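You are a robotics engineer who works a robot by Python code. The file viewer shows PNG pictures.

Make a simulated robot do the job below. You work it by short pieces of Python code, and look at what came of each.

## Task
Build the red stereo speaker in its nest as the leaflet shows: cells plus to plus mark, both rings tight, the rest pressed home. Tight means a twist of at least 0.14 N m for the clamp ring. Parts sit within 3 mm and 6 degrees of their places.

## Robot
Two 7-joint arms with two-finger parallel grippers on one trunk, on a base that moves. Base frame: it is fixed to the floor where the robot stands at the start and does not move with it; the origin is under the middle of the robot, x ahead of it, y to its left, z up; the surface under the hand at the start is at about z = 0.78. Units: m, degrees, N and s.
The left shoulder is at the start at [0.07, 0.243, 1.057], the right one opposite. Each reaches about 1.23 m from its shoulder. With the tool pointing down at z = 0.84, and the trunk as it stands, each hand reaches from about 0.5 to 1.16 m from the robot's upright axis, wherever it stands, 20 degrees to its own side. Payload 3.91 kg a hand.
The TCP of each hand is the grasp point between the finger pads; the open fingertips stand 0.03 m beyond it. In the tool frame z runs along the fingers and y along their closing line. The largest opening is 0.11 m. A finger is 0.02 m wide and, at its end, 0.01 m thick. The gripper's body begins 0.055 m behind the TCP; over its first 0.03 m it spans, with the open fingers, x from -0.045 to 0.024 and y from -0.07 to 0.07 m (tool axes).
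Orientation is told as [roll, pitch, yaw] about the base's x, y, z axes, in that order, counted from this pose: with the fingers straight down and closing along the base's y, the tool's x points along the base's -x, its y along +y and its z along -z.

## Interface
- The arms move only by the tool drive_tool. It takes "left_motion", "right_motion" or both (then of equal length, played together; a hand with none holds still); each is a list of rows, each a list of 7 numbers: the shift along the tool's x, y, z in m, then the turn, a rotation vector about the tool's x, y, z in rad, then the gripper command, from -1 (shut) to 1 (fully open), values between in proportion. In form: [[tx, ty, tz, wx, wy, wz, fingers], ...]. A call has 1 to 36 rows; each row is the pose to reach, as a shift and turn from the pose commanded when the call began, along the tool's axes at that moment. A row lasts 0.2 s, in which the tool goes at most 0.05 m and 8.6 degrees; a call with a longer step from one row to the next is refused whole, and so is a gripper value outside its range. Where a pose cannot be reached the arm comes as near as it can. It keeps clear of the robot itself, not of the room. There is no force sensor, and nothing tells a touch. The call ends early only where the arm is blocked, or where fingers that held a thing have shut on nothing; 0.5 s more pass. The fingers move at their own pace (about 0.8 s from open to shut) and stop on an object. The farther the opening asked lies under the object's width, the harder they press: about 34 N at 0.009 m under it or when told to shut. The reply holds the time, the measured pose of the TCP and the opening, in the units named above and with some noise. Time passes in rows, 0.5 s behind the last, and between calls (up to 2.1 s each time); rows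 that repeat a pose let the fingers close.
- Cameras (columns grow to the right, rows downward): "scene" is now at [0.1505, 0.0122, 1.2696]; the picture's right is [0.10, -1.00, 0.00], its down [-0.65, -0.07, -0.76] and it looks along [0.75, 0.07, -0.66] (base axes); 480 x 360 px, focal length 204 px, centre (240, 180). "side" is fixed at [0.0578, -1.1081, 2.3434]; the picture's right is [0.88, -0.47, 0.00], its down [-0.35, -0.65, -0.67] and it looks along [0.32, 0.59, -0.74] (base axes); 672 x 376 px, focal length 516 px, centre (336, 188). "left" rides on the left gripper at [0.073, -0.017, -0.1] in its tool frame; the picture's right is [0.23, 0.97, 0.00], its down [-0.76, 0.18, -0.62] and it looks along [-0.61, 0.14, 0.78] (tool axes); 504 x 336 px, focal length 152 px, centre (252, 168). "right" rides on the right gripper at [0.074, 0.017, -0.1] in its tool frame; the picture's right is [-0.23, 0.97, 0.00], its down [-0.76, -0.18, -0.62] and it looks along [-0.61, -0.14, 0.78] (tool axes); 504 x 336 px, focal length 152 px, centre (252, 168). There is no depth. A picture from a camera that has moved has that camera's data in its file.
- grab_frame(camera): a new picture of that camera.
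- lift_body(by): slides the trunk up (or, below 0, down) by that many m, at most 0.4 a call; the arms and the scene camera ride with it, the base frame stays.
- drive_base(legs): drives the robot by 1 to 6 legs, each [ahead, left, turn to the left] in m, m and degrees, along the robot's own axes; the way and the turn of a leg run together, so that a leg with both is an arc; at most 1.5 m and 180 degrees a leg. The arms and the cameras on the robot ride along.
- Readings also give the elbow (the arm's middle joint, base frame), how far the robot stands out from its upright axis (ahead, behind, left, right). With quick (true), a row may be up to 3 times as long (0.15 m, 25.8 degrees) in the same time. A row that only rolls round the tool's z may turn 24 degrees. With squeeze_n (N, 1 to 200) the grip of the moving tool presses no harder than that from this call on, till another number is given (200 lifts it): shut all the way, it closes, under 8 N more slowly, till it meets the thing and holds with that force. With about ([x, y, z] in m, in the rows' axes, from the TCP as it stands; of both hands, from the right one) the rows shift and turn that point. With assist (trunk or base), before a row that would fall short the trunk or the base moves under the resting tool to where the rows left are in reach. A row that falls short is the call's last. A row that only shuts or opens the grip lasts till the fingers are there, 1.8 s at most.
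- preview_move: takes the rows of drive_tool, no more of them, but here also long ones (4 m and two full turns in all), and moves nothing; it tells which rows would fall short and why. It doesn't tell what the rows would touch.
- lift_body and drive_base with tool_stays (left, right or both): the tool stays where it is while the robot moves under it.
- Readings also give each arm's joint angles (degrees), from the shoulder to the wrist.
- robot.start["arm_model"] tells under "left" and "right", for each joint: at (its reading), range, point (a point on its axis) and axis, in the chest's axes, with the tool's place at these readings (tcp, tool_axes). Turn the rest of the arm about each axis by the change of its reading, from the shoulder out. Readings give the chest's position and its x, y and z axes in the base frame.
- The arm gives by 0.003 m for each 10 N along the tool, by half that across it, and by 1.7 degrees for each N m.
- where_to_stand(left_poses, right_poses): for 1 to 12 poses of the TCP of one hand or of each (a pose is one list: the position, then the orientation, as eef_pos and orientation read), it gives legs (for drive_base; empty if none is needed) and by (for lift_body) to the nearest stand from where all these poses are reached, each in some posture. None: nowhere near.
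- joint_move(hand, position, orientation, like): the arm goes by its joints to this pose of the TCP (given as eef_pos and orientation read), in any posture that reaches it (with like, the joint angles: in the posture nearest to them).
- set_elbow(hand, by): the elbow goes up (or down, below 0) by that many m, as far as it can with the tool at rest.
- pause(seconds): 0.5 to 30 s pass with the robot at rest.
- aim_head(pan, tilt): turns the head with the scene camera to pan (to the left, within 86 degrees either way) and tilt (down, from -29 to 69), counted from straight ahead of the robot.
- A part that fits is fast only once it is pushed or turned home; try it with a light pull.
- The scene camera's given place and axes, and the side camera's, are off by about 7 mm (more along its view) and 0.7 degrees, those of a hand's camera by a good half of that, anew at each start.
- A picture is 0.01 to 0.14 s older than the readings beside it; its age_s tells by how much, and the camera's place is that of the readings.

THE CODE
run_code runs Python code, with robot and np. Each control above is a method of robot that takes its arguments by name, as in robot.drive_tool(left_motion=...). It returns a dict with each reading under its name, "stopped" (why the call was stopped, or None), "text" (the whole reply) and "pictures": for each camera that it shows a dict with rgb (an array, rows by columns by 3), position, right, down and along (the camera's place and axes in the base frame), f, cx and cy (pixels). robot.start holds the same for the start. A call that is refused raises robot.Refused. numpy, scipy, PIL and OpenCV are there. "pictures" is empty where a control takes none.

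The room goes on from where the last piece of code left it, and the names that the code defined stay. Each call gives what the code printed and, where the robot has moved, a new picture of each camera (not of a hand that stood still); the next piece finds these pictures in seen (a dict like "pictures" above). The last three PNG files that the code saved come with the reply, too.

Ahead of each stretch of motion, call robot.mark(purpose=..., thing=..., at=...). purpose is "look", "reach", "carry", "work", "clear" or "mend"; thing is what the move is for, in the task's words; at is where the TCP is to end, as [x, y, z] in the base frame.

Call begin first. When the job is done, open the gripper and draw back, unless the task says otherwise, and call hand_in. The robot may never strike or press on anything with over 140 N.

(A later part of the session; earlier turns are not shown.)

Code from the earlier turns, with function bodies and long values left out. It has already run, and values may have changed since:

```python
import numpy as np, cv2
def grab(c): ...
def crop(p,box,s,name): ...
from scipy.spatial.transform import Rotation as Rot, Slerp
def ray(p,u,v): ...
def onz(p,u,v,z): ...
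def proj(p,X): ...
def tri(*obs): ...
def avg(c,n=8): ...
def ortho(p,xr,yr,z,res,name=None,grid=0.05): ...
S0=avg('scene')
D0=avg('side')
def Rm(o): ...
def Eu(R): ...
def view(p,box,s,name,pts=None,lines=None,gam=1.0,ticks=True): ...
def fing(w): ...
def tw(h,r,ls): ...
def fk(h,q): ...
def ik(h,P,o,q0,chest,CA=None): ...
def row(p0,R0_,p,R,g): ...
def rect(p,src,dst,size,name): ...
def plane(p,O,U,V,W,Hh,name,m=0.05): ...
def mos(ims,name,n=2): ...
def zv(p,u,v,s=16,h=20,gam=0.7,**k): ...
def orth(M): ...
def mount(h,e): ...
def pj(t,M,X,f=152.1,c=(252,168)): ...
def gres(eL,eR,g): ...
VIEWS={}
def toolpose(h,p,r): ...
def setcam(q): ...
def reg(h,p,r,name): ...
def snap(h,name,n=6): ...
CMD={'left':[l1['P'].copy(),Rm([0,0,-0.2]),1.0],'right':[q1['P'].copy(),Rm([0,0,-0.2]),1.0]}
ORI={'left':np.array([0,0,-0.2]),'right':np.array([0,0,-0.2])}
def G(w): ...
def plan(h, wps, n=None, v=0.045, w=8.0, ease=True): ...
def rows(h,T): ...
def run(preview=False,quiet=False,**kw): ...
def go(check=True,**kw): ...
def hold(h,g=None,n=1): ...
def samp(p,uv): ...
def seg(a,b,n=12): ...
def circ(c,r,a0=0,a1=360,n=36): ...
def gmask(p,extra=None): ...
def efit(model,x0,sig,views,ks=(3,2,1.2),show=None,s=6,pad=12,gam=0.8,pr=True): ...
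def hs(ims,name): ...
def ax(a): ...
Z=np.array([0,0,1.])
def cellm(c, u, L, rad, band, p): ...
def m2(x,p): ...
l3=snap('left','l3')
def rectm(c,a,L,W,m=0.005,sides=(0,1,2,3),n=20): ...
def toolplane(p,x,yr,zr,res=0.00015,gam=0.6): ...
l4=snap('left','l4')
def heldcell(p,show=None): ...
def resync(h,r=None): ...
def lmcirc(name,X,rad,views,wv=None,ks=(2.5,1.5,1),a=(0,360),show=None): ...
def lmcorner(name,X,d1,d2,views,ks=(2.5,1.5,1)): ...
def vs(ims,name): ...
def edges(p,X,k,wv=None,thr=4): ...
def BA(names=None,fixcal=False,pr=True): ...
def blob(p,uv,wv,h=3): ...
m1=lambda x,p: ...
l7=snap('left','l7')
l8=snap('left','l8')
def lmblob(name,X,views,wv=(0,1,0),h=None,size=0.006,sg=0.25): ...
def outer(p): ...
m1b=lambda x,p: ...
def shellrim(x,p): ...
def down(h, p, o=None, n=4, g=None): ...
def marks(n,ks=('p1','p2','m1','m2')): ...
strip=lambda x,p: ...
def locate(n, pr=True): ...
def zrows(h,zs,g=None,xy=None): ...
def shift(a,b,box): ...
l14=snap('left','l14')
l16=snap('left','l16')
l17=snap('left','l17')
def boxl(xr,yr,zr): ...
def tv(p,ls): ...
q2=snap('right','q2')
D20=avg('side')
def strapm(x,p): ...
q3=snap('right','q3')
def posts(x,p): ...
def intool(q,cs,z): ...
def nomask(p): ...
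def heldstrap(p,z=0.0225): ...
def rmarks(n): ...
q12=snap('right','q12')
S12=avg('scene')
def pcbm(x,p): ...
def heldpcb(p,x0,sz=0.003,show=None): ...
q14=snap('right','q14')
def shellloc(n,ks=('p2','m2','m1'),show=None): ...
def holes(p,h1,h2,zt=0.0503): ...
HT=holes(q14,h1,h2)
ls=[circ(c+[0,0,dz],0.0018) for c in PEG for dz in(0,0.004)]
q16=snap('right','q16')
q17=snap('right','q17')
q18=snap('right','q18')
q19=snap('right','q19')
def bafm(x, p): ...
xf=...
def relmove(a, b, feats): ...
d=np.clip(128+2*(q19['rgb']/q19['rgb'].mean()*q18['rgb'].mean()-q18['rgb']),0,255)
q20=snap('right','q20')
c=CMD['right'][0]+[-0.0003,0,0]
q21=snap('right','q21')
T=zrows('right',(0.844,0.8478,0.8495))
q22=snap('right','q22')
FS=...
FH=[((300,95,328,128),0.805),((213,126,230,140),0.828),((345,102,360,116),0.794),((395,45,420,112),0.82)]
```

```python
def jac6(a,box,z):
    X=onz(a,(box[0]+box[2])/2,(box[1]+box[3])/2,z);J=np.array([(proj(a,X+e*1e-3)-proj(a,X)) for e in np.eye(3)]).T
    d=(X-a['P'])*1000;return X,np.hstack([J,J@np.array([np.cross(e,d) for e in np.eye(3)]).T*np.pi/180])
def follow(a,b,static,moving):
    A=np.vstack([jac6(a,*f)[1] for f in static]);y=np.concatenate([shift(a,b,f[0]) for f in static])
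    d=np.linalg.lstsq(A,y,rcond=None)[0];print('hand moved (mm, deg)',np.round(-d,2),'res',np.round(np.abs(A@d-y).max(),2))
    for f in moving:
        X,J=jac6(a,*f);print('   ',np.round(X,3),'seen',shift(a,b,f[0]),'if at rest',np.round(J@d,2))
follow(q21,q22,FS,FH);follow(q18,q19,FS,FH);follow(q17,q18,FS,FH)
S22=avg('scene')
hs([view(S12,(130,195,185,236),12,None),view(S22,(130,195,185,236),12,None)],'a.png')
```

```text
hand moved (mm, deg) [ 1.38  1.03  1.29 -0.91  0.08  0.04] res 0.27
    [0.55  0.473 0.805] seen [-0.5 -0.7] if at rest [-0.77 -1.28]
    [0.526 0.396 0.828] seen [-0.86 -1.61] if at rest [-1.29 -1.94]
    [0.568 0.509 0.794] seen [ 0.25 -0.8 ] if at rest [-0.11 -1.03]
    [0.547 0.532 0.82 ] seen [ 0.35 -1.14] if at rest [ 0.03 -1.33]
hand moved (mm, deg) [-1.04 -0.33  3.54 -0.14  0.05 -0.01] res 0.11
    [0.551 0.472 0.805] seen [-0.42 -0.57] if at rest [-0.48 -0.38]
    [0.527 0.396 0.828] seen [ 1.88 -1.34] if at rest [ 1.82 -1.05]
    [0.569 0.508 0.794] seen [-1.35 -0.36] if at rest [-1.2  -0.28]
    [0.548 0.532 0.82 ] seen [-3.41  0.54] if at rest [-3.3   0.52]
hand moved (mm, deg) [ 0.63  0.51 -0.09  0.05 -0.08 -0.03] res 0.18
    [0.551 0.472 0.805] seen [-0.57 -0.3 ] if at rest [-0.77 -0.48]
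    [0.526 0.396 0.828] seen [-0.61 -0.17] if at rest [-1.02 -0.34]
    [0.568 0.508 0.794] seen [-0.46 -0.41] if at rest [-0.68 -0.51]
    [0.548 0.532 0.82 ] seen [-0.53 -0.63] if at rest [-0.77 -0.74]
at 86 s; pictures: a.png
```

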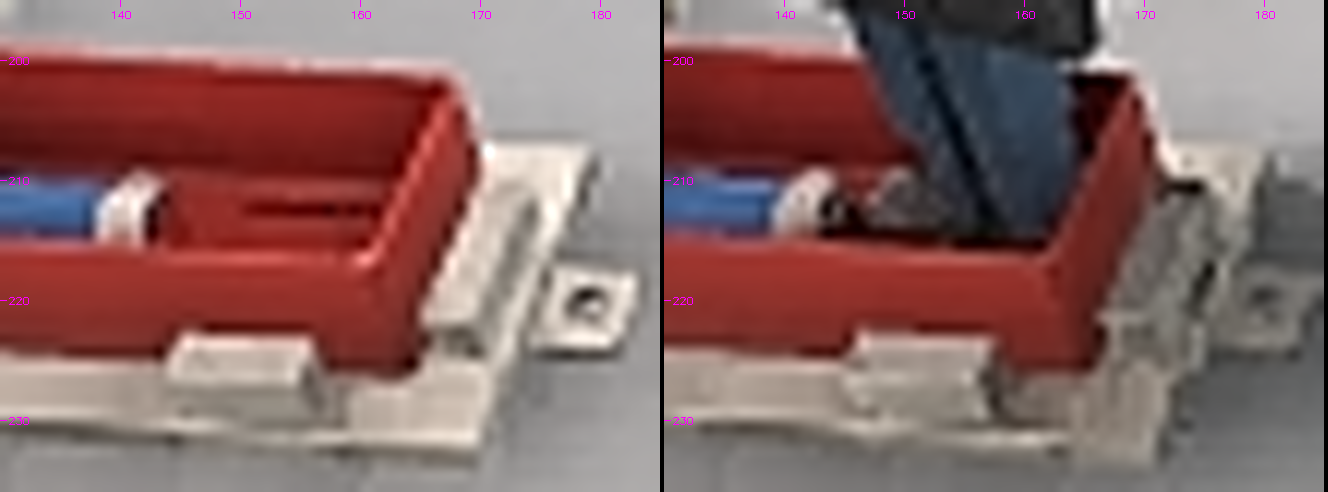

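```python
robot.mark(purpose='work',thing='circuit board',at=[0.548,0.411,0.848])
T=np.array([[0.5490,0.4122,z,0.1,-0.1,-11.6,-1] for z in(0.858,0.867,0.862,0.858,0.857)])
r=go(right=T,check=False)
q23=snap('right','q23');shellloc('q23');hh=HT@q23['R'].T+q23['P'];print('holes',hh)
e=np.array([0.5313,0.4254])-hh.mean(0)[:2];print(e)
c=CMD['right'][0][:2]+0.8*e
r=go(right=zrows('right',(0.856,0.854,0.851,0.849,0.847,0.844,0.841),xy=c),check=False)
q24=snap('right','q24');shellloc('q24');print('holes',HT@q24['R'].T+q24['P'])
assert q24['P'][2]<0.85
r=go(right=zrows('right',(0.8425,0.844,0.8455)),check=False,squeeze_n=1.5)
q25=snap('right','q25')
r=go(right=zrows('right',(0.847,0.849,0.8505)),check=False)
q26=snap('right','q26')
FB=[((264,112,292,142),0.81)]
follow(q24,q25,FS,FH+FB);follow(q25,q26,FS,FH+FB)
```

```text
right t 87.6 pos [0.5471, 0.4103, 0.8565] err mm [-1.9 -1.9 -0.5] ori [0.0, 0.1, -11.6] w 0.0048 q [90.7, 1.0, -91.2, 107.3, -90.1, 88.4, -62.2] elbow [0.6405, -0.0886, 1.0649] chest z 1.0576
q23 read [0.5471 0.4103 0.8565] cam [0.5479 0.4094 0.857 ] cmd [0.549  0.4122 0.857 ] | ori [0.0, 0.1, -11.6] [  0.05   0.14 -11.58] [  0.1  -0.1 -11.6] w 0.0048
p2 q23 [319.6 119.3] [-0.7  0.5] | 
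m2 q23 [348.7 107.3] [-1.1  0.7] | 
m1 q23 [436.7  71.1] [-1.1  0.6] | 
q23 P [0.5473 0.4107 0.8566] -cmd [-1.7 -1.5 -0.4] ori [  0.03   0.13 -11.62] res 1.7
holes [[0.5311 0.4008 0.8063]
 [0.53   0.4488 0.8064]]
[0.0007 0.0006]
right t 89.2 pos [0.5475, 0.4113, 0.8476] err mm [-2.1 -1.4  6.6] ori [0.0, 0.2, -11.6] w 0.0048 q [90.2, 0.8, -91.8, 106.8, -90.7, 88.0, -62.6] elbow [0.6362, -0.0837, 1.0593] chest z 1.0574
q24 read [0.5475 0.4113 0.8476] cam [0.5477 0.4116 0.8487] cmd [0.5496 0.4127 0.841 ] | ori [0.0, 0.2, -11.6] [  0.02   0.26 -11.58] [  0.1  -0.1 -11.6] w 0.0048
p2 q24 [321.  121.7] [-0.6 -1. ] | 
m2 q24 [352. 109.] [-0.5 -1.1] | 
m1 q24 [445.1  71.3] [-0.3 -1.5] | 
q24 P [0.5487 0.4117 0.8484] -cmd [-0.9 -0.9  7.4] ori [  0.02   0.21 -11.63] res 0.5
holes [[0.5323 0.4018 0.7981]
 [0.5313 0.4499 0.7982]]
right t 90.0 pos [0.5483, 0.4118, 0.846] err mm [-1.3 -0.9  0.5] ori [-0.1, -0.3, -11.6] w 0.0058 q [90.2, 0.7, -92.0, 106.9, -91.0, 88.0, -62.4] elbow [0.64, -0.0824, 1.0594] chest z 1.0582
q25 read [0.5483 0.4118 0.846 ] cam [0.5481 0.4115 0.8461] cmd [0.5496 0.4127 0.8455] | ori [-0.1, -0.3, -11.6] [ -0.23  -0.11 -11.59] [  0.1  -0.1 -11.6] w 0.0058
right t 91.0 pos [0.5488, 0.4117, 0.8513] err mm [-0.8 -1.   0.8] ori [-0.1, -0.2, -11.6] w 0.0058 q [90.6, 0.8, -91.6, 107.1, -90.6, 88.3, -62.3] elbow [0.6406, -0.084, 1.0662] chest z 1.0585
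q26 read [0.5488 0.4117 0.8513] cam [0.5485 0.4108 0.8524] cmd [0.5496 0.4127 0.8505] | ori [-0.1, -0.2, -11.6] [ -0.16  -0.13 -11.66] [  0.1  -0.1 -11.6] w 0.0058
hand moved (mm, deg) [ 0.36  0.33 -3.07 -0.18 -0.29  0.01] res 0.21
    [0.551 0.473 0.805] seen [0.71 0.61] if at rest [0.81 0.72]
    [0.527 0.396 0.828] seen [-1.63  1.82] if at rest [-1.22  1.35]
    [0.569 0.509 0.794] seen [1.75 0.42] if at rest [1.56 0.57]
    [0.548 0.533 0.82 ] seen [ 4.15 -0.1 ] if at rest [3.68 0.25]
    [0.549 0.439 0.81 ] seen [0.27 0.44] if at rest [0.03 1.  ]
hand moved (mm, deg) [-0.73 -0.09  6.36 -0.06 -0.07 -0.03] res 0.33
    [0.549 0.472 0.805] seen [-1.78 -2.03] if at rest [-1.97 -1.85]
    [0.526 0.397 0.828] seen [ 2.1  -3.33] if at rest [ 1.89 -2.89]
    [0.567 0.507 0.794] seen [ 8.01 -5.64] if at rest [-3.24 -1.67]
    [0.546 0.53  0.82 ] seen [-7.55 -0.42] if at rest [-7.25 -0.68]
    [0.548 0.439 0.81 ] seen [0.13 0.36] if at rest [-0.52 -2.38]
at 91 s; pictures: scene, side
```

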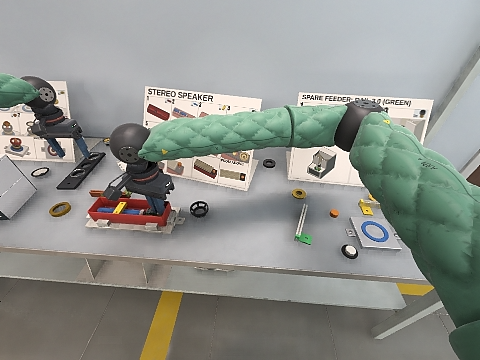

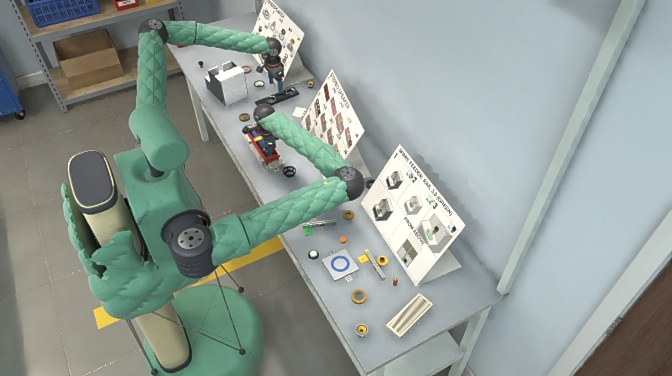

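```python
robot.mark(purpose='work',thing='circuit board',at=[0.548,0.411,0.845])
r=go(right=zrows('right',(0.857,0.8545,0.854)),check=False,squeeze_n=12)
q27=snap('right','q27');shellloc('q27')
sh=shift(q23,q27,(264,112,292,142));print(sh)
hp2=heldpcb(q23,[-0.0015,0.0146,12.8,0.0503],sz=1e-5)
hs([view(p,(205,80,335,175),4,None,gam=0.5) for p in(q23,q25,q27)],'a.png')
def pcbw(p,z,x0=(0.549,0.4257,1)):
    def m(x,p):
        u,v=ax(x[2]);c=np.r_[x[:2],z]
        return [seg(c+v*0.029-u*0.012,c+v*0.029+u*0.021,24),seg(c+u*0.023+v*0.006,c+u*0.023+v*0.027,20)]
    return efit(m,x0,[.002,.002,1],[p],ks=(2,1))
pcbw(q23,q23['P'][2]-0.0503);pcbw(q24,0.7982);pcbw(q21,0.7982);pcbw(q27,q27['P'][2]-0.0473)
print([onz(q12,u_,v_,z)[:2] for z in(0.7815,) for u_,v_ in((268,102),(281,95.7))],[onz(q12,u_,v_,z)[:2] for z in(0.790,0.793,0.796) for u_,v_ in((267,105),(284,98))])
```

```text
right t 91.9 pos [0.5478, 0.4109, 0.8538] err mm [-1.8 -1.8 -0.2] ori [-0.1, 0.0, -11.6] w 0.0055 q [90.7, 0.9, -91.4, 107.1, -90.3, 88.4, -62.3] elbow [0.6389, -0.0835, 1.0648] chest z 1.0585
q27 read [0.5478 0.4109 0.8538] cam [0.5472 0.4098 0.8547] cmd [0.5496 0.4127 0.854 ] | ori [-0.1, 0.0, -11.6] [ -0.09   0.03 -11.55] [  0.1  -0.1 -11.6] w 0.0055
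p2 q27 [319.7 118.8] [-1.1 -1. ] | 
m2 q27 [349.7 106.6] [-1.1 -0.9] | 
m1 q27 [439.6  69.8] [-0.9 -1.3] | 
q27 P [0.5487 0.4111 0.8545] -cmd [-0.9 -1.6  0.5] ori [ -0.09  -0.   -11.6 ] res 0.7
[0.38 0.66]
fit [-0.0019  0.0145 13.0548  0.0503] 
 sd [0.0001 0.0001 0.1768 0.    ] rms px 0.26 n 55
fit [0.5486 0.4254 1.3196] 
 sd [0.0001 0.0001 0.3413] rms px 0.13 n 44
fit [0.5497 0.4264 0.9728] 
 sd [0.0001 0.0001 0.3365] rms px 0.12 n 44
fit [0.549  0.4261 0.5568] 
 sd [0.0001 0.0001 0.3395] rms px 0.14 n 44
fit [0.5496 0.4258 1.5713] 
 sd [0.0001 0.0001 0.3476] rms px 0.17 n 44
[array([ 0.8933, -0.4626]), array([ 0.893 , -0.4459])] [array([ 0.8935, -0.4646]), array([ 0.8944, -0.4439]), array([ 0.8926, -0.4645]), array([ 0.8935, -0.4442]), array([ 0.8917, -0.4644]), array([ 0.8926, -0.4444])]
at 92 s; pictures: scene, right, side, a.png
```

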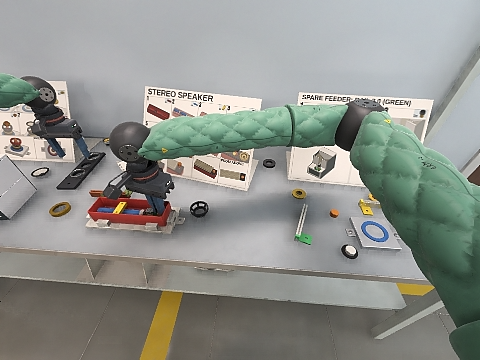

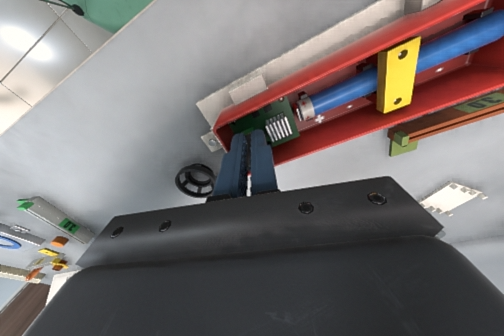

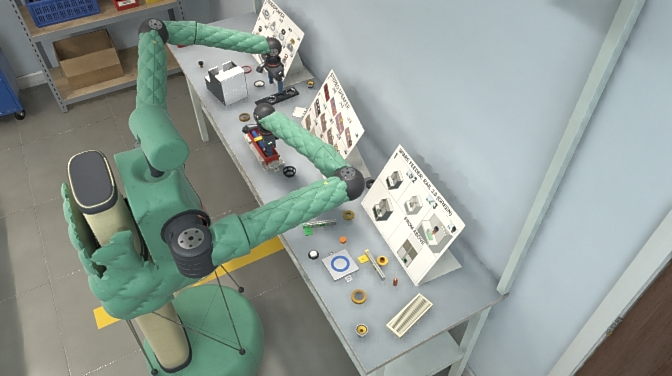

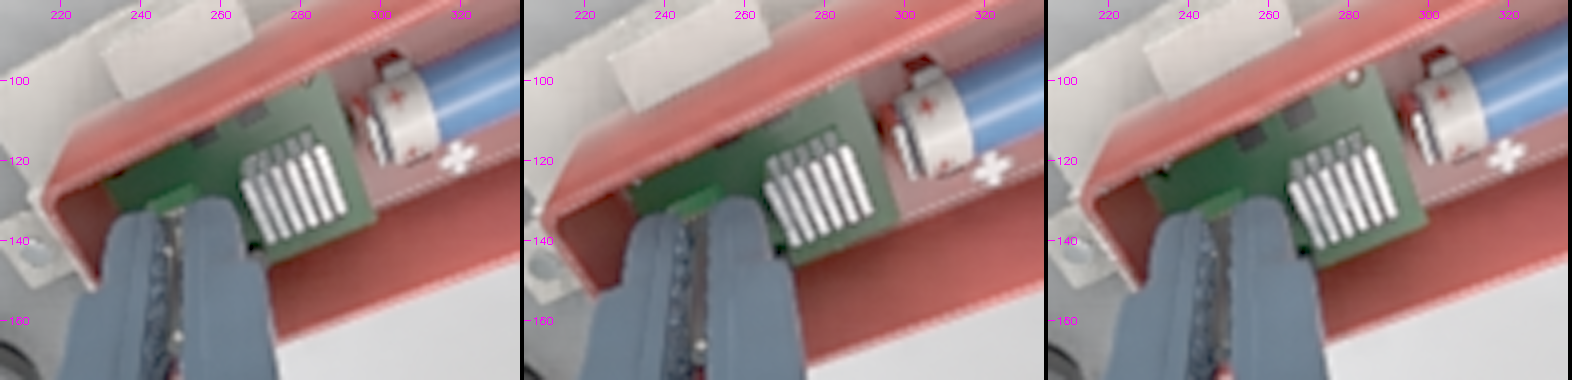

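```python
robot.mark(purpose='work',thing='circuit board',at=[0.5505,0.434,0.839])
c=CMD['right'][0][:2]+[-0.0004,0]
T=np.vstack([zrows('right',(0.852,0.849,0.846,0.8445),xy=c),zrows('right',(0.8445,),G(0.0085),xy=c)])
r=go(right=T[:-1],check=False)
print(r['right_eef_pos']);assert r['right_eef_pos'][2]<0.8475
q28=snap('right','q28');shellloc('q28');pcbw(q28,0.7982)
print('inner wall',[onz(l17,u_,v_,0.828)[:2] for u_,v_ in((347,13),)],[onz(l16,u_,v_,0.828)[:2] for u_,v_ in((333,14),(320,8))],onz(l16,280,14,0.794))
```

```text
right t 93.1 pos [0.5479, 0.4114, 0.8451] err mm [-1.3 -1.3  0.6] ori [-0.1, 0.0, -11.6] w 0.0055 q [90.2, 0.8, -92.0, 107.0, -90.9, 87.9, -62.4] elbow [0.6405, -0.0836, 1.0552] chest z 1.0585
[0.5479, 0.4114, 0.8451]
q28 read [0.5479 0.4114 0.8451] cam [0.5492 0.4115 0.8443] cmd [0.5492 0.4127 0.8445] | ori [-0.1, 0.0, -11.6] [  0.04   0.18 -11.59] [  0.1  -0.1 -11.6] w 0.0055
p2 q28 [322.1 122.7] [-0.6 -0.4] | 
m2 q28 [353.8 110. ] [-0.7 -0.2] | 
m1 q28 [449.2  71.8] [-1.1 -0.1] | 
q28 P [0.5488 0.4118 0.8451] -cmd [-0.4 -0.9  0.6] ori [ -0.02   0.08 -11.57] res 0.8
fit [0.5497 0.4266 1.2526] 
 sd [0.0001 0.0001 0.3371] rms px 0.14 n 44
inner wall [array([0.5226, 0.3913])] [array([0.522, 0.392]), array([0.5306, 0.3916])] [0.5483 0.3944 0.794 ]
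at 93 s; pictures: scene, right, side
```

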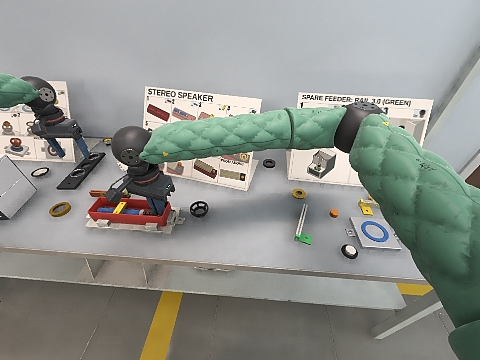

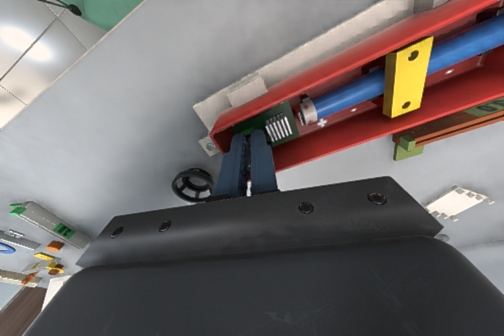

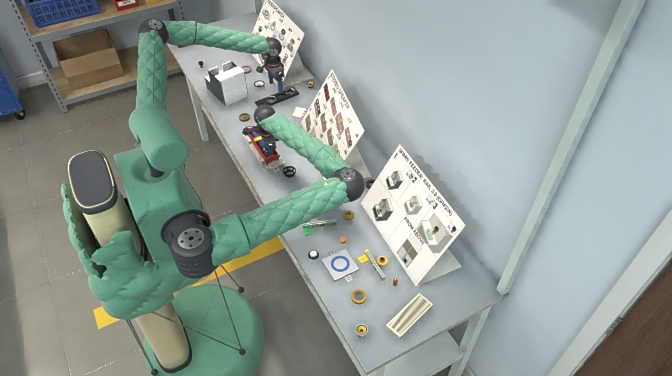

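```python
robot.mark(purpose='work',thing='circuit board',at=[0.5505,0.435,0.839])
r=go(right=hold('right',G(0.0115)),check=False,squeeze_n=12)
assert r['right_width']>0.008
c=CMD['right'][0]
T=np.array([np.r_[c[:2],0.865,ORI['right'],G(0.0115)],np.r_[c[:2],0.888,ORI['right'],G(0.0115)],[0.5505,0.423,0.893,0,0,-6,G(0.0115)],[0.5515,0.436,0.888,0,0,0,-1],[0.5515,0.436,0.875,0,0,1,-1]])
r=go(right=T)
q29=snap('right','q29');shellloc('q29');pcbw(q29,0.7982)
view(q29,(170,70,330,170),8,'a.png',gam=0.5,lines=ls)
```

```text
right t 93.9 pos [0.5487, 0.4116, 0.8467] err mm [-0.5 -1.1  2.2] ori [0.0, 0.1, -11.6] w 0.0114 q [90.1, 0.9, -91.9, 107.0, -90.9, 87.9, -62.5] elbow [0.6412, -0.0824, 1.0578] chest z 1.0585
5 rows: every row is in reach
right t 95.4 pos [0.5514, 0.4349, 0.8737] err mm [-0.1 -1.1 -1.3] ori [-0.4, 0.4, 1.0] w 0.0 q [91.5, -1.6, -90.0, 103.9, -88.6, 89.7, -75.9] elbow [0.6411, -0.064, 1.0742] chest z 1.0585
q29 read [0.5514 0.4349 0.8737] cam [0.5519 0.433  0.8742] cmd [0.5515 0.436  0.875 ] | ori [-0.4, 0.4, 1.0] [-0.45  0.34  1.24] [0. 0. 1.] w 0.0
p2 q29 [290.3 127.7] [-1.5 -0.1] | 
m2 q29 [315.1 122.8] [-1.4  0. ] | 
m1 q29 [381.2 109.9] [-1.8  0.3] | 
q29 P [0.5517 0.4354 0.8743] -cmd [ 0.2 -0.6 -0.7] ori [-0.4   0.36  1.18] res 0.9
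fit [0.549  0.4249 1.1461] 
 sd [0.0003 0.0001 0.4533] rms px 0.19 n 28
at 95 s; pictures: scene, right, side, a.png
```

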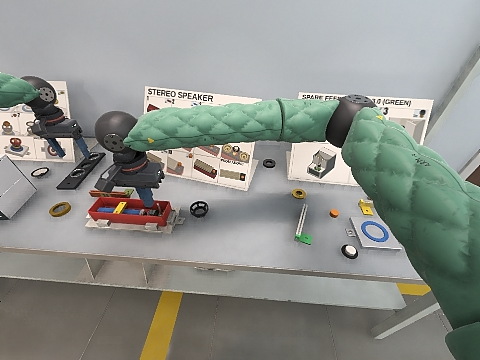

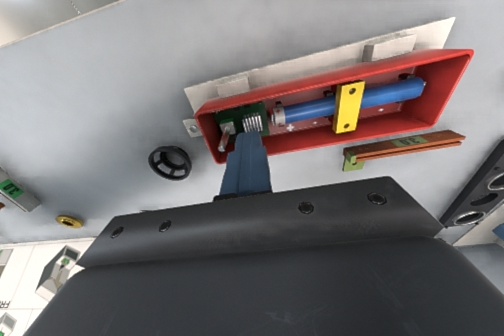

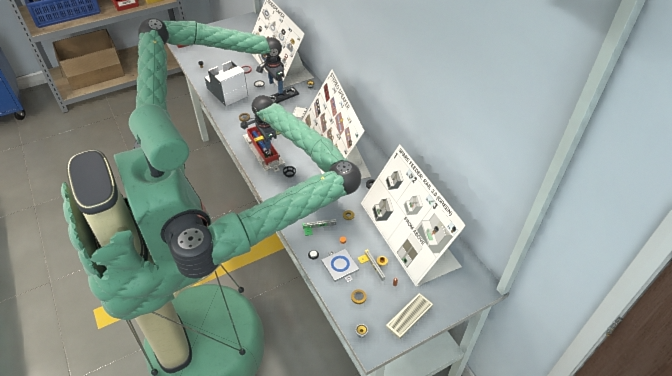

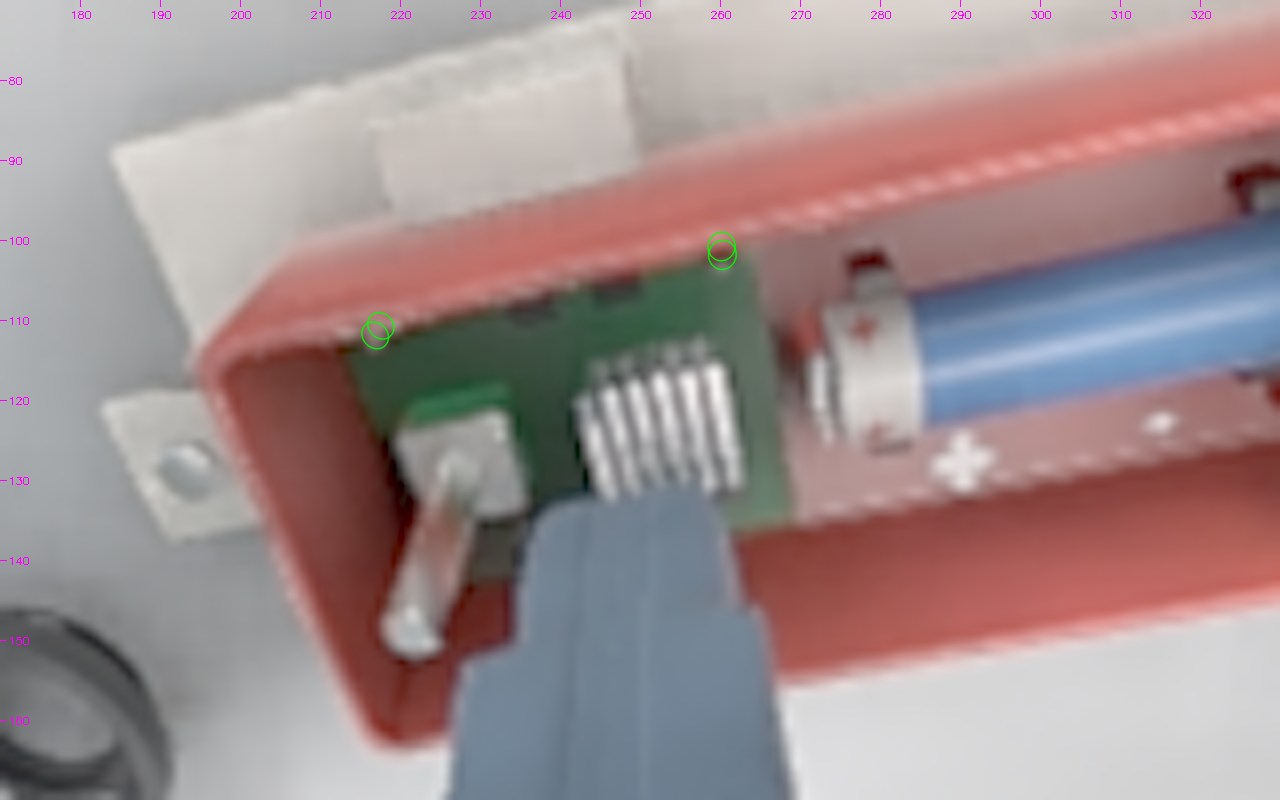

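```python
robot.mark(purpose='work',thing='circuit board',at=[0.551,0.435,0.839])
r=go(right=zrows('right',(0.855,0.845,0.840,0.836,0.832,0.829),xy=[0.551,0.4355]),check=False)
q30=snap('right','q30');shellloc('q30');pcbw(q30,0.7982)
view(q30,(170,80,330,200),8,'a.png',gam=0.5)
hs([ortho(D20,(0.44,0.66),(-0.52,-0.28),0.79,0.0004,None,0.02),ortho(q14,(0.44,0.66),(-0.3,-0.06),0.785,0.0004,None,0.02)],'b.png')
view(S0,(410,228,455,260),20,'c.png')
```

```text
right t 96.9 pos [0.5489, 0.4335, 0.8448] err mm [-2.1 -2.  15.8] ori [0.0, 0.0, 1.1] w 0.0 q [89.8, -1.6, -91.9, 103.8, -90.9, 88.1, -75.9] elbow [0.6372, -0.0566, 1.0601] chest z 1.0586
q30 read [0.5489 0.4335 0.8448] cam [0.5496 0.4341 0.8467] cmd [0.551  0.4355 0.829 ] | ori [0.0, 0.0, 1.1] [0.01 0.15 1.12] [0. 0. 1.] w 0.0
p2 q30 [295.3 140. ] [-1.3 -0.5] | 
m2 q30 [323.3 134.6] [-1.3 -0.4] | 
m1 q30 [398.8 120.5] [-1.5 -0.1] | 
q30 P [0.5497 0.4349 0.8462] -cmd [-1.3 -0.6 17.2] ori [-0.    0.06  1.16] res 1.2
fit [0.549  0.4249 0.2868] 
 sd [0.002  0.0001 0.71  ] rms px 0.29 n 15
at 97 s; pictures: scene, right, side, a.png, b.png, c.png
```

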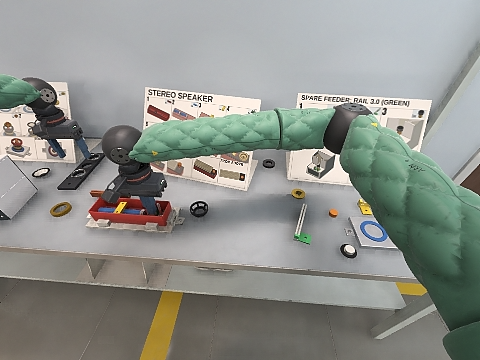

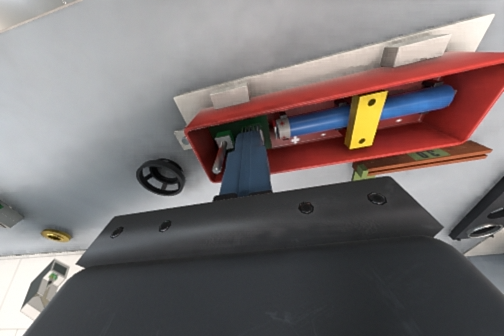

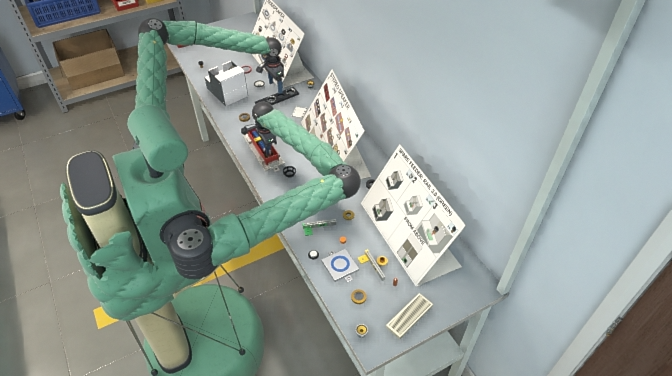

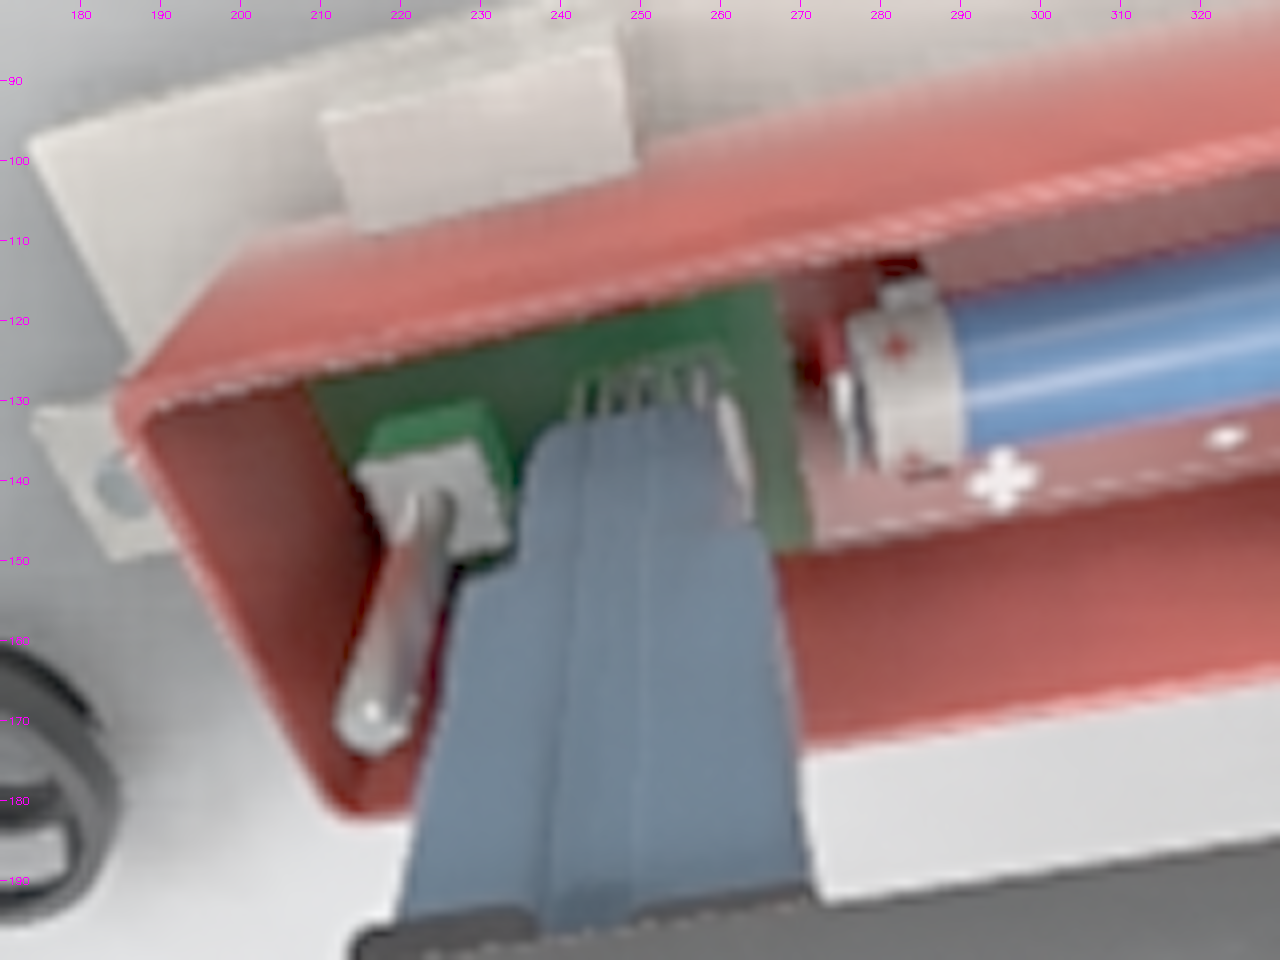

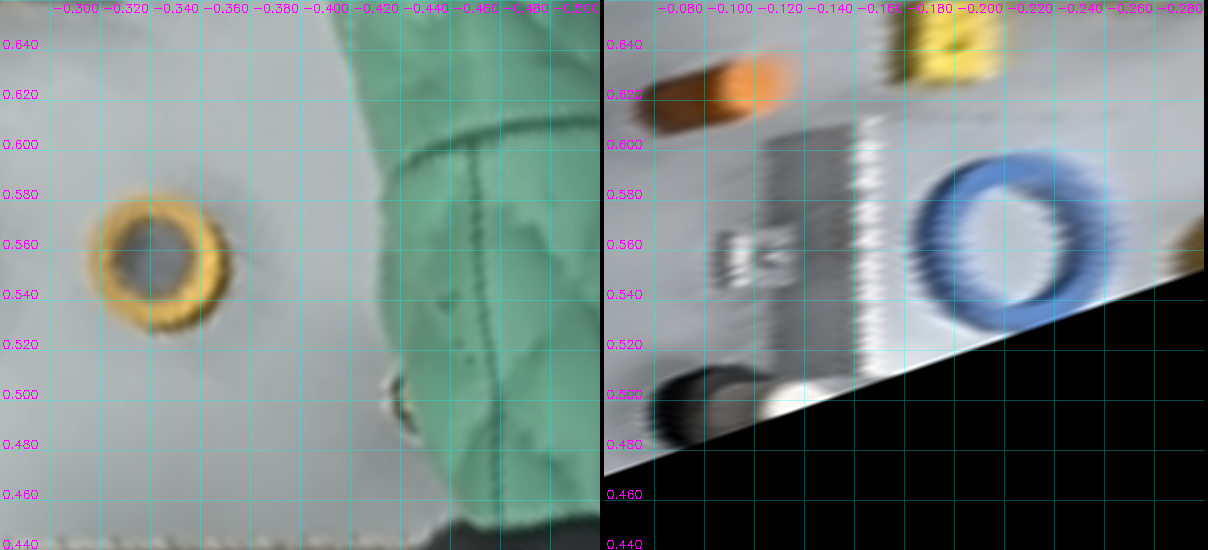

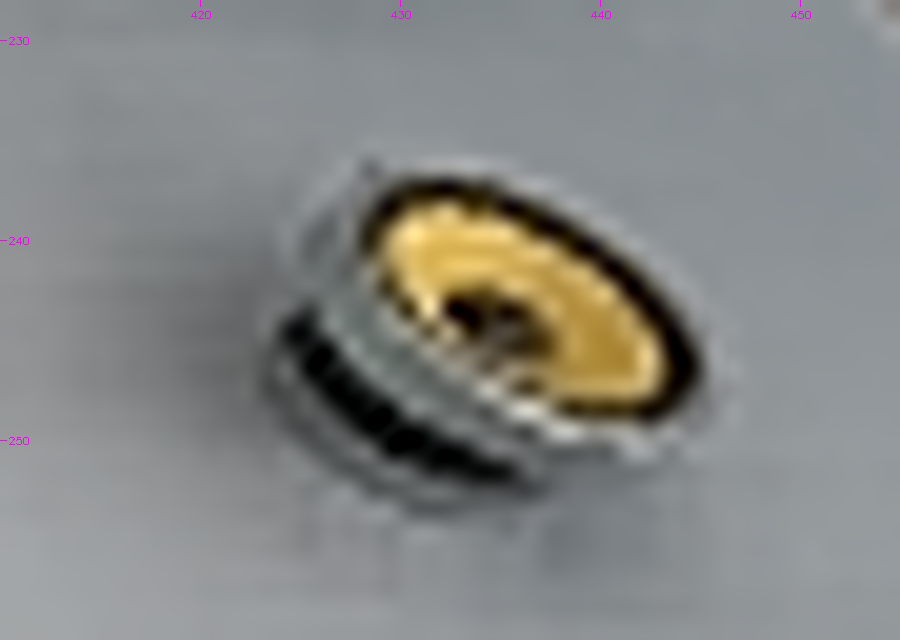

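```python
def pcb3(x,p):
    u,v=ax(x[3]);c=x[:3]
    o=[seg(c+v*0.029-u*0.006,c+v*0.029+u*0.021,24),seg(c-v*0.029-u*0.006,c-v*0.029+u*0.002,10)]
    if p is q29:o+=[seg(c+u*0.023+v*0.022,c+u*0.023+v*0.028,8),seg(c+u*0.023-v*0.02,c+u*0.023-v*0.013,8),seg(c-v*0.029-u*0.013,c-v*0.029-u*0.005,10)]
    return o
efit(pcb3,[0.549,0.4249,0.7982,1],[.003,.002,.006,0.5],[q29,q30],ks=(2.5,1.5,1),show='a.png')
print('sink top corner on table',tri((q12,284,98),(q3,313.5,176.8),(q2,316.3,149.3)))
print('sink top corner in shell',tri((q29,260.7,115),(q30,261.5,129.3)))
print('shaft top',tri((q29,221.3,148.5),(q30,216.5,169.7)),[onz(q30,216.5,169.7,z) for z in(0.848,0.852,0.856)])
print('pot corner',[onz(q30,214.2,138.3,z) for z in(0.808,0.812,0.816)])
hs([view(q3,(290,150,335,195),14,None,gam=0.6),view(q2,(290,128,335,173),14,None,gam=0.6)],'b.png')
```

```text
fit [0.5469 0.4249 0.8017 0.4875] 
 sd [0.0002 0.0001 0.0003 0.2803] rms px 0.21 n 77
sink top corner on table (array([ 0.8921, -0.4452,  0.7971]), [array([-0.7,  0.2]), array([0.9, 0.3]), array([-0.1, -0.5])])
sink top corner in shell (array([0.5367, 0.4477, 0.8226]), [array([-0.4,  0.1]), array([ 0.5, -0.1])])
shaft top (array([0.5505, 0.4087, 0.849 ]), [array([0., 0.]), array([-0., -0.])]) [array([0.5512, 0.4082, 0.848 ]), array([0.5482, 0.4101, 0.852 ]), array([0.5453, 0.412 , 0.856 ])]
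pot corner [array([0.5433, 0.4008, 0.808 ]), array([0.5414, 0.4024, 0.812 ]), array([0.5396, 0.4039, 0.816 ])]
at 97 s; pictures: a.png, b.png
```

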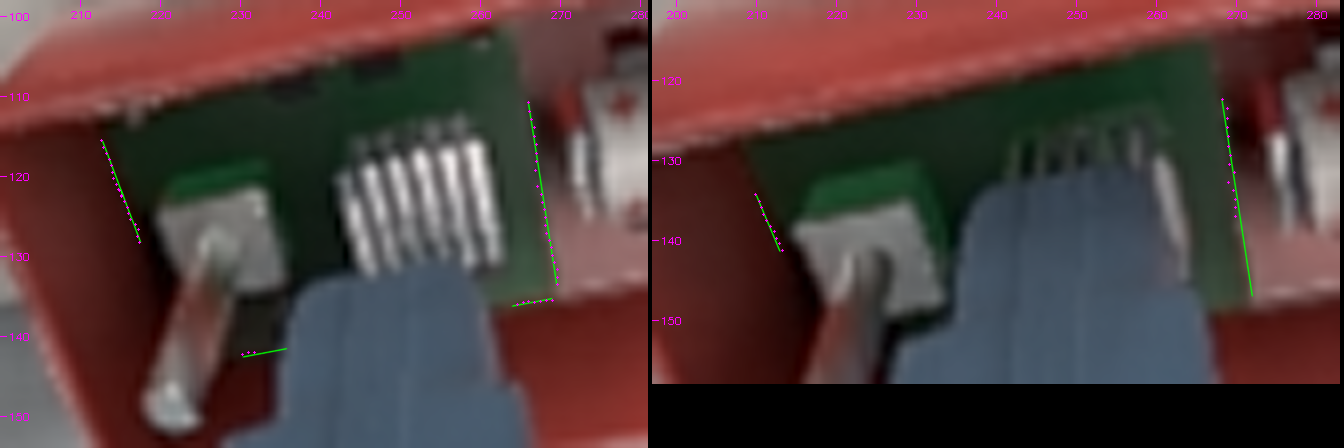

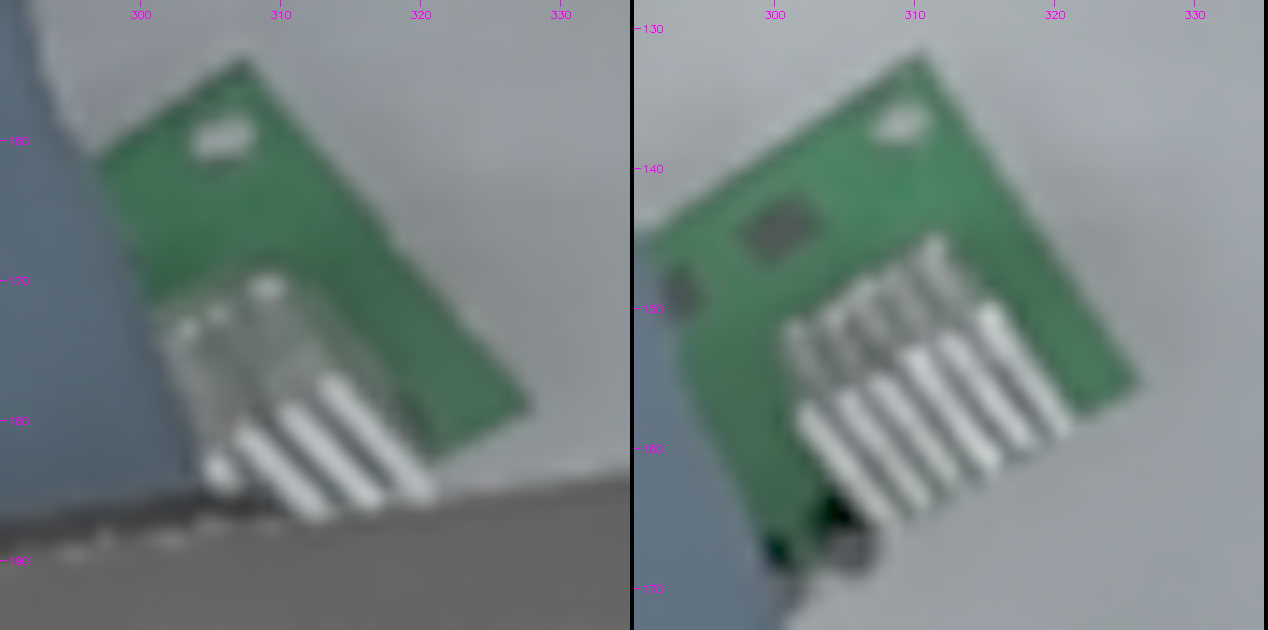

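```python
def bafside(x,p):
    u,v=ax(xf[3]);c=xf[:3]-Z*x[0]
    return [seg(c-u*0.1-v*0.03,c+u*0.1-v*0.03,60)]
th=efit(bafside,[0.008],[.003],[l3,l4,l7,l8,l14],ks=(2.5,1.5,1))[0]
dR=tri((D0,280+491/6,170+960/6),(S0,436.3,243));print(dR,onz(D0,280+491/6,170+960/6,0.808))
robot.mark(purpose='reach',thing='black baffle',at=[0.741,0.7946,0.8145])
c=CMD['right'][0]
TR_=plan('right',[(c+[0,0,0.035],None,None),(c+[0,0,0.07],None,None),([0.55,0.33,0.925],0,G(0.01)),([0.51,-0.33,0.915],-15,G(0.055)),([0.498,-0.455,0.875],-20,None)],v=0.049)
TL_=plan('left',[([0.7425,0.7955,0.8165],5.5,G(0.074))],n=6)
TL_=np.vstack([hold('left',n=len(TR_)-7),TL_])
r=go(left=TL_,right=TR_)
l21=snap('left','l21');q31=snap('right','q31')
xf2=efit(bafm,xf,[.003,.003,.003,1]+[1e-6]*6,[l21],ks=(2.5,1.5,1),show='a.png')
view(q31,(200,60,310,170),9,'b.png',gam=0.7)
```

```text
fit [0.01] 
 sd [0.0001] rms px 0.26 n 149
(array([ 0.4943, -0.4624,  0.8041]), [array([-0.9,  1. ]), array([-1. , -1.6])]) [ 0.4974 -0.4623  0.808 ]
22 rows: every row is in reach
left t 102.4 pos [0.7415, 0.7926, 0.8159] err mm [-1.  -2.9 -0.6] ori [-0.1, 0.4, 5.4] w 0.0751 q [-40.2, 115.5, 16.8, 94.1, 109.5, -63.9, 17.8] elbow [0.2849, 0.8559, 1.2186] chest z 1.0572
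right t 102.4 pos [0.4932, -0.4538, 0.8786] err mm [-4.8  1.2  3.6] ori [-0.2, 0.2, -20.0] w 0.0543 q [88.7, 101.2, -87.1, 128.6, -89.0, 91.1, -132.7] elbow [0.0262, -0.6505, 1.0605] chest z 1.0572
l21 read [0.7415 0.7926 0.8159] cam [0.7407 0.7934 0.8175] cmd [0.7425 0.7955 0.8165] | ori [-0.1, 0.4, 5.4] [-0.04  0.36  5.47] [0.  0.  5.5] w 0.0751
q31 read [ 0.4932 -0.4538  0.8786] cam [ 0.4946 -0.4547  0.8796] cmd [ 0.498 -0.455  0.875] | ori [-0.2, 0.2, -20.0] [ -0.29   0.22 -20.1 ] [  0.   0. -20.] w 0.0543
fit [ 0.7455  0.7947  0.7915  5.3574  0.2151  0.0602 -0.0321  0.0743  0.0042  0.0215] 
 sd [0.     0.0001 0.0001 0.0714 0.     0.     0.     0.     0.     0.    ] rms px 0.21 n 84
at 102 s; pictures: scene, right, left, side, a.png, b.png
```

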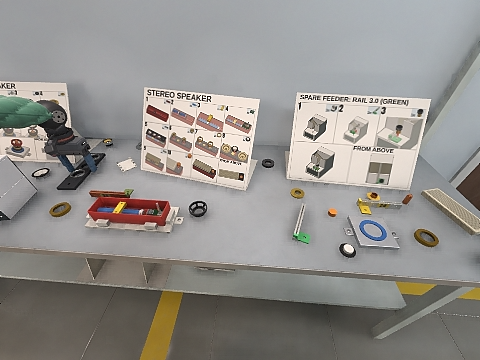

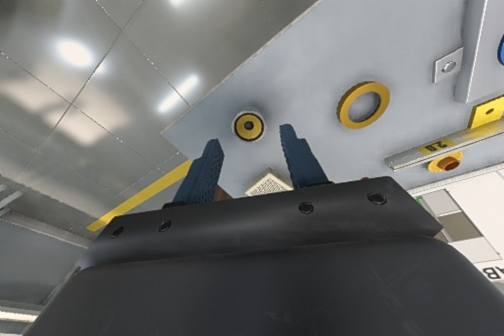

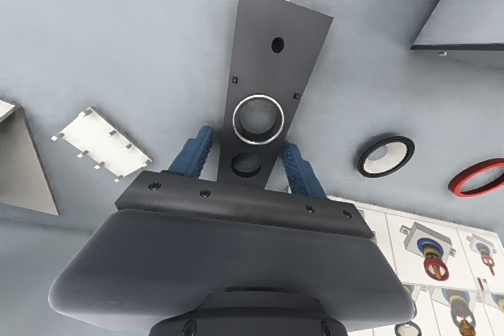

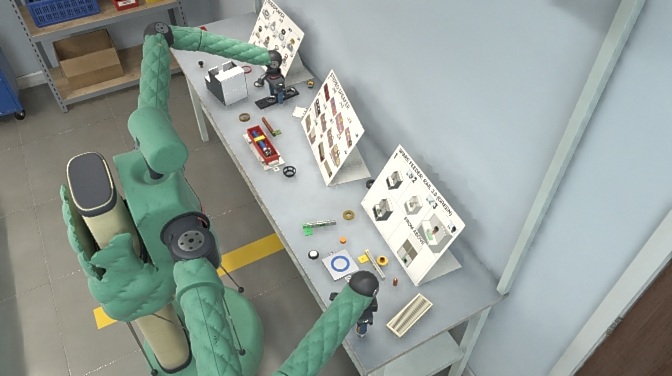

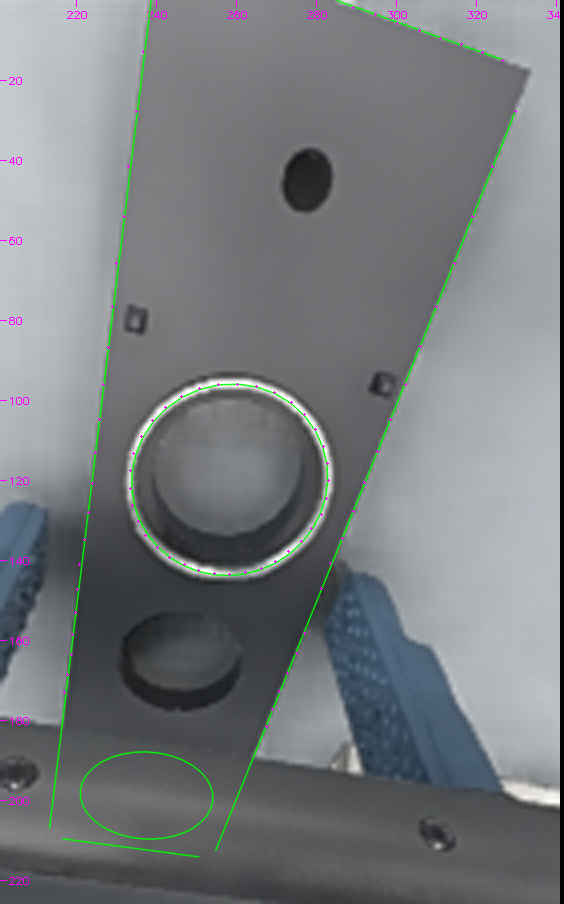

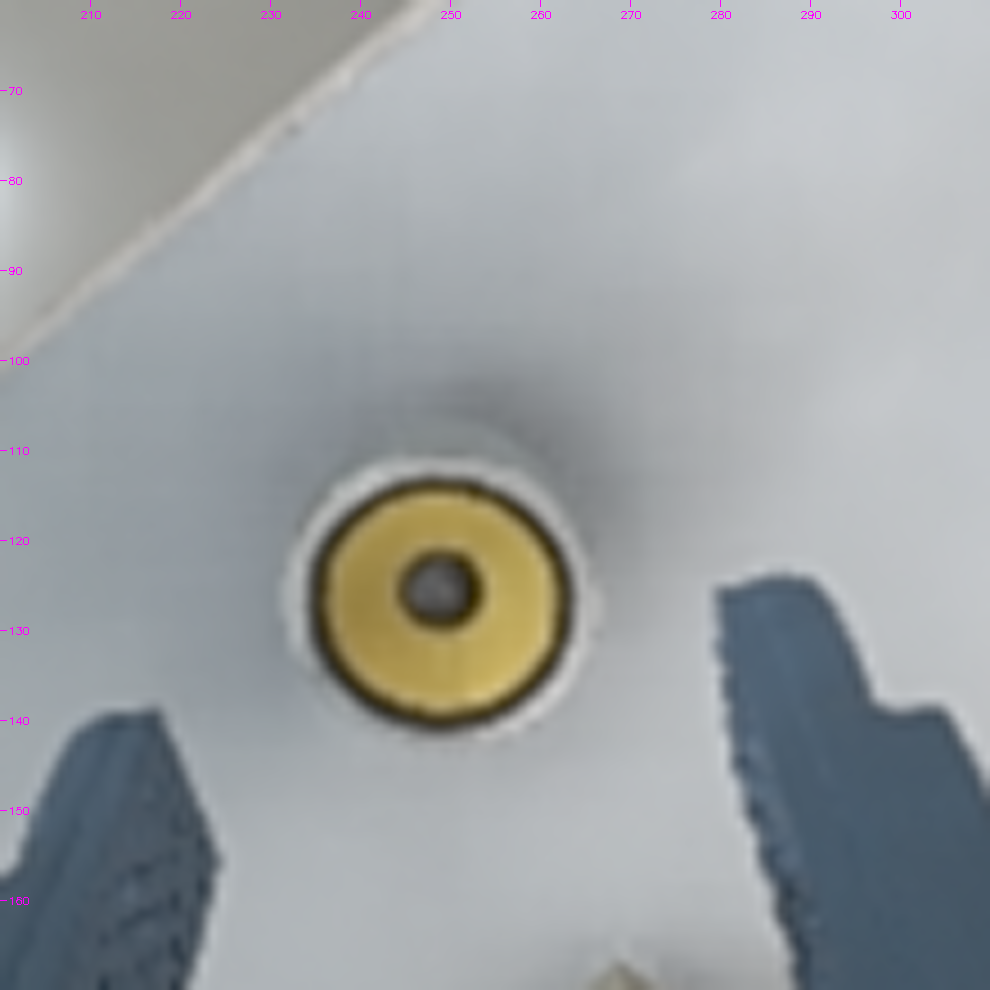

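```python
robot.mark(purpose='reach',thing='black baffle',at=[0.741,0.7943,0.813])
T=plan('left',[(CMD['left'][0]+[0,0.0006,-0.0035],None,None)],n=1);T=np.vstack([T,T]);T[1,6]=-1
r=go(left=T,check=False,squeeze_n=20)
l22=snap('left','l22')
def heldbaf(p,x0=(0.0045,0,0,0.0215,0,0),show=None):
    def m(x,q):
        u,v=ax(0);c=np.zeros(3)
        o=[seg(-u*0.102+s*v*0.03,u*0.035+s*v*0.03,40) for s in(-1,1)]+[seg(-u*0.1075-v*0.01,-u*0.1075+v*0.027,16),circ(-u*0.0321+Z*0.0042,0.0215),circ(-u*0.0864,0.0044,n=16)]
        Rq=Rot.from_euler('zyx',[x[2],x[4],x[5]],degrees=True)
        o=intool(q,[Rq.apply(k)+[x[0],x[1],0] for k in o],x[3]);o[3]=(o[3],'ridge');return o
    return efit(m,x0,[.003,.002,1,.003,1,0.5],[p],ks=(2.5,1.5,1),show=show)
hb=heldbaf(l22)
assert 0.056<r['left_width']<0.062 and hb[3]<0.0232
robot.mark(purpose='carry',thing='black baffle',at=[0.547,0.491,0.895])
r=go(left=plan('left',[(CMD['left'][0]+[-0.002,-0.002,0.022],None,None)],n=2),check=False)
l23=snap('left','l23');hb2=heldbaf(l23,hb,show='a.png')
```

```text
left t 103.7 pos [0.7404, 0.7937, 0.8137] err mm [-2.1 -2.4  0.7] ori [-0.1, 0.1, 5.6] w 0.0595 q [-40.4, 115.3, 16.8, 94.1, 109.3, -63.4, 17.9] elbow [0.287, 0.8592, 1.2192] chest z 1.0572
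l22 read [0.7404 0.7937 0.8137] cam [0.7415 0.7943 0.8131] cmd [0.7425 0.7961 0.813 ] | ori [-0.1, 0.1, 5.6] [-0.08  0.1   5.42] [0.  0.  5.5] w 0.0595
fit [ 0.0048 -0.0001 -0.1028  0.0202 -0.1914  0.5484] 
 sd [0.     0.0001 0.0651 0.0003 0.2104 0.3306] rms px 0.25 n 117
left t 104.5 pos [0.7387, 0.7924, 0.8353] err mm [-1.8 -1.7  0.3] ori [-0.1, 0.1, 5.5] w 0.0595 q [-38.0, 115.0, 16.5, 94.7, 109.4, -65.4, 18.0] elbow [0.2773, 0.8567, 1.2254] chest z 1.0572
l23 read [0.7387 0.7924 0.8353] cam [0.7389 0.7936 0.8352] cmd [0.7405 0.7941 0.835 ] | ori [-0.1, 0.1, 5.5] [-0.12  0.15  5.57] [0.  0.  5.5] w 0.0595
fit [ 0.0048 -0.0001 -0.073   0.0205 -0.0921  0.8729] 
 sd [0.     0.0001 0.0646 0.0003 0.2092 0.331 ] rms px 0.23 n 115
at 105 s; pictures: scene, left, side, a.png
```

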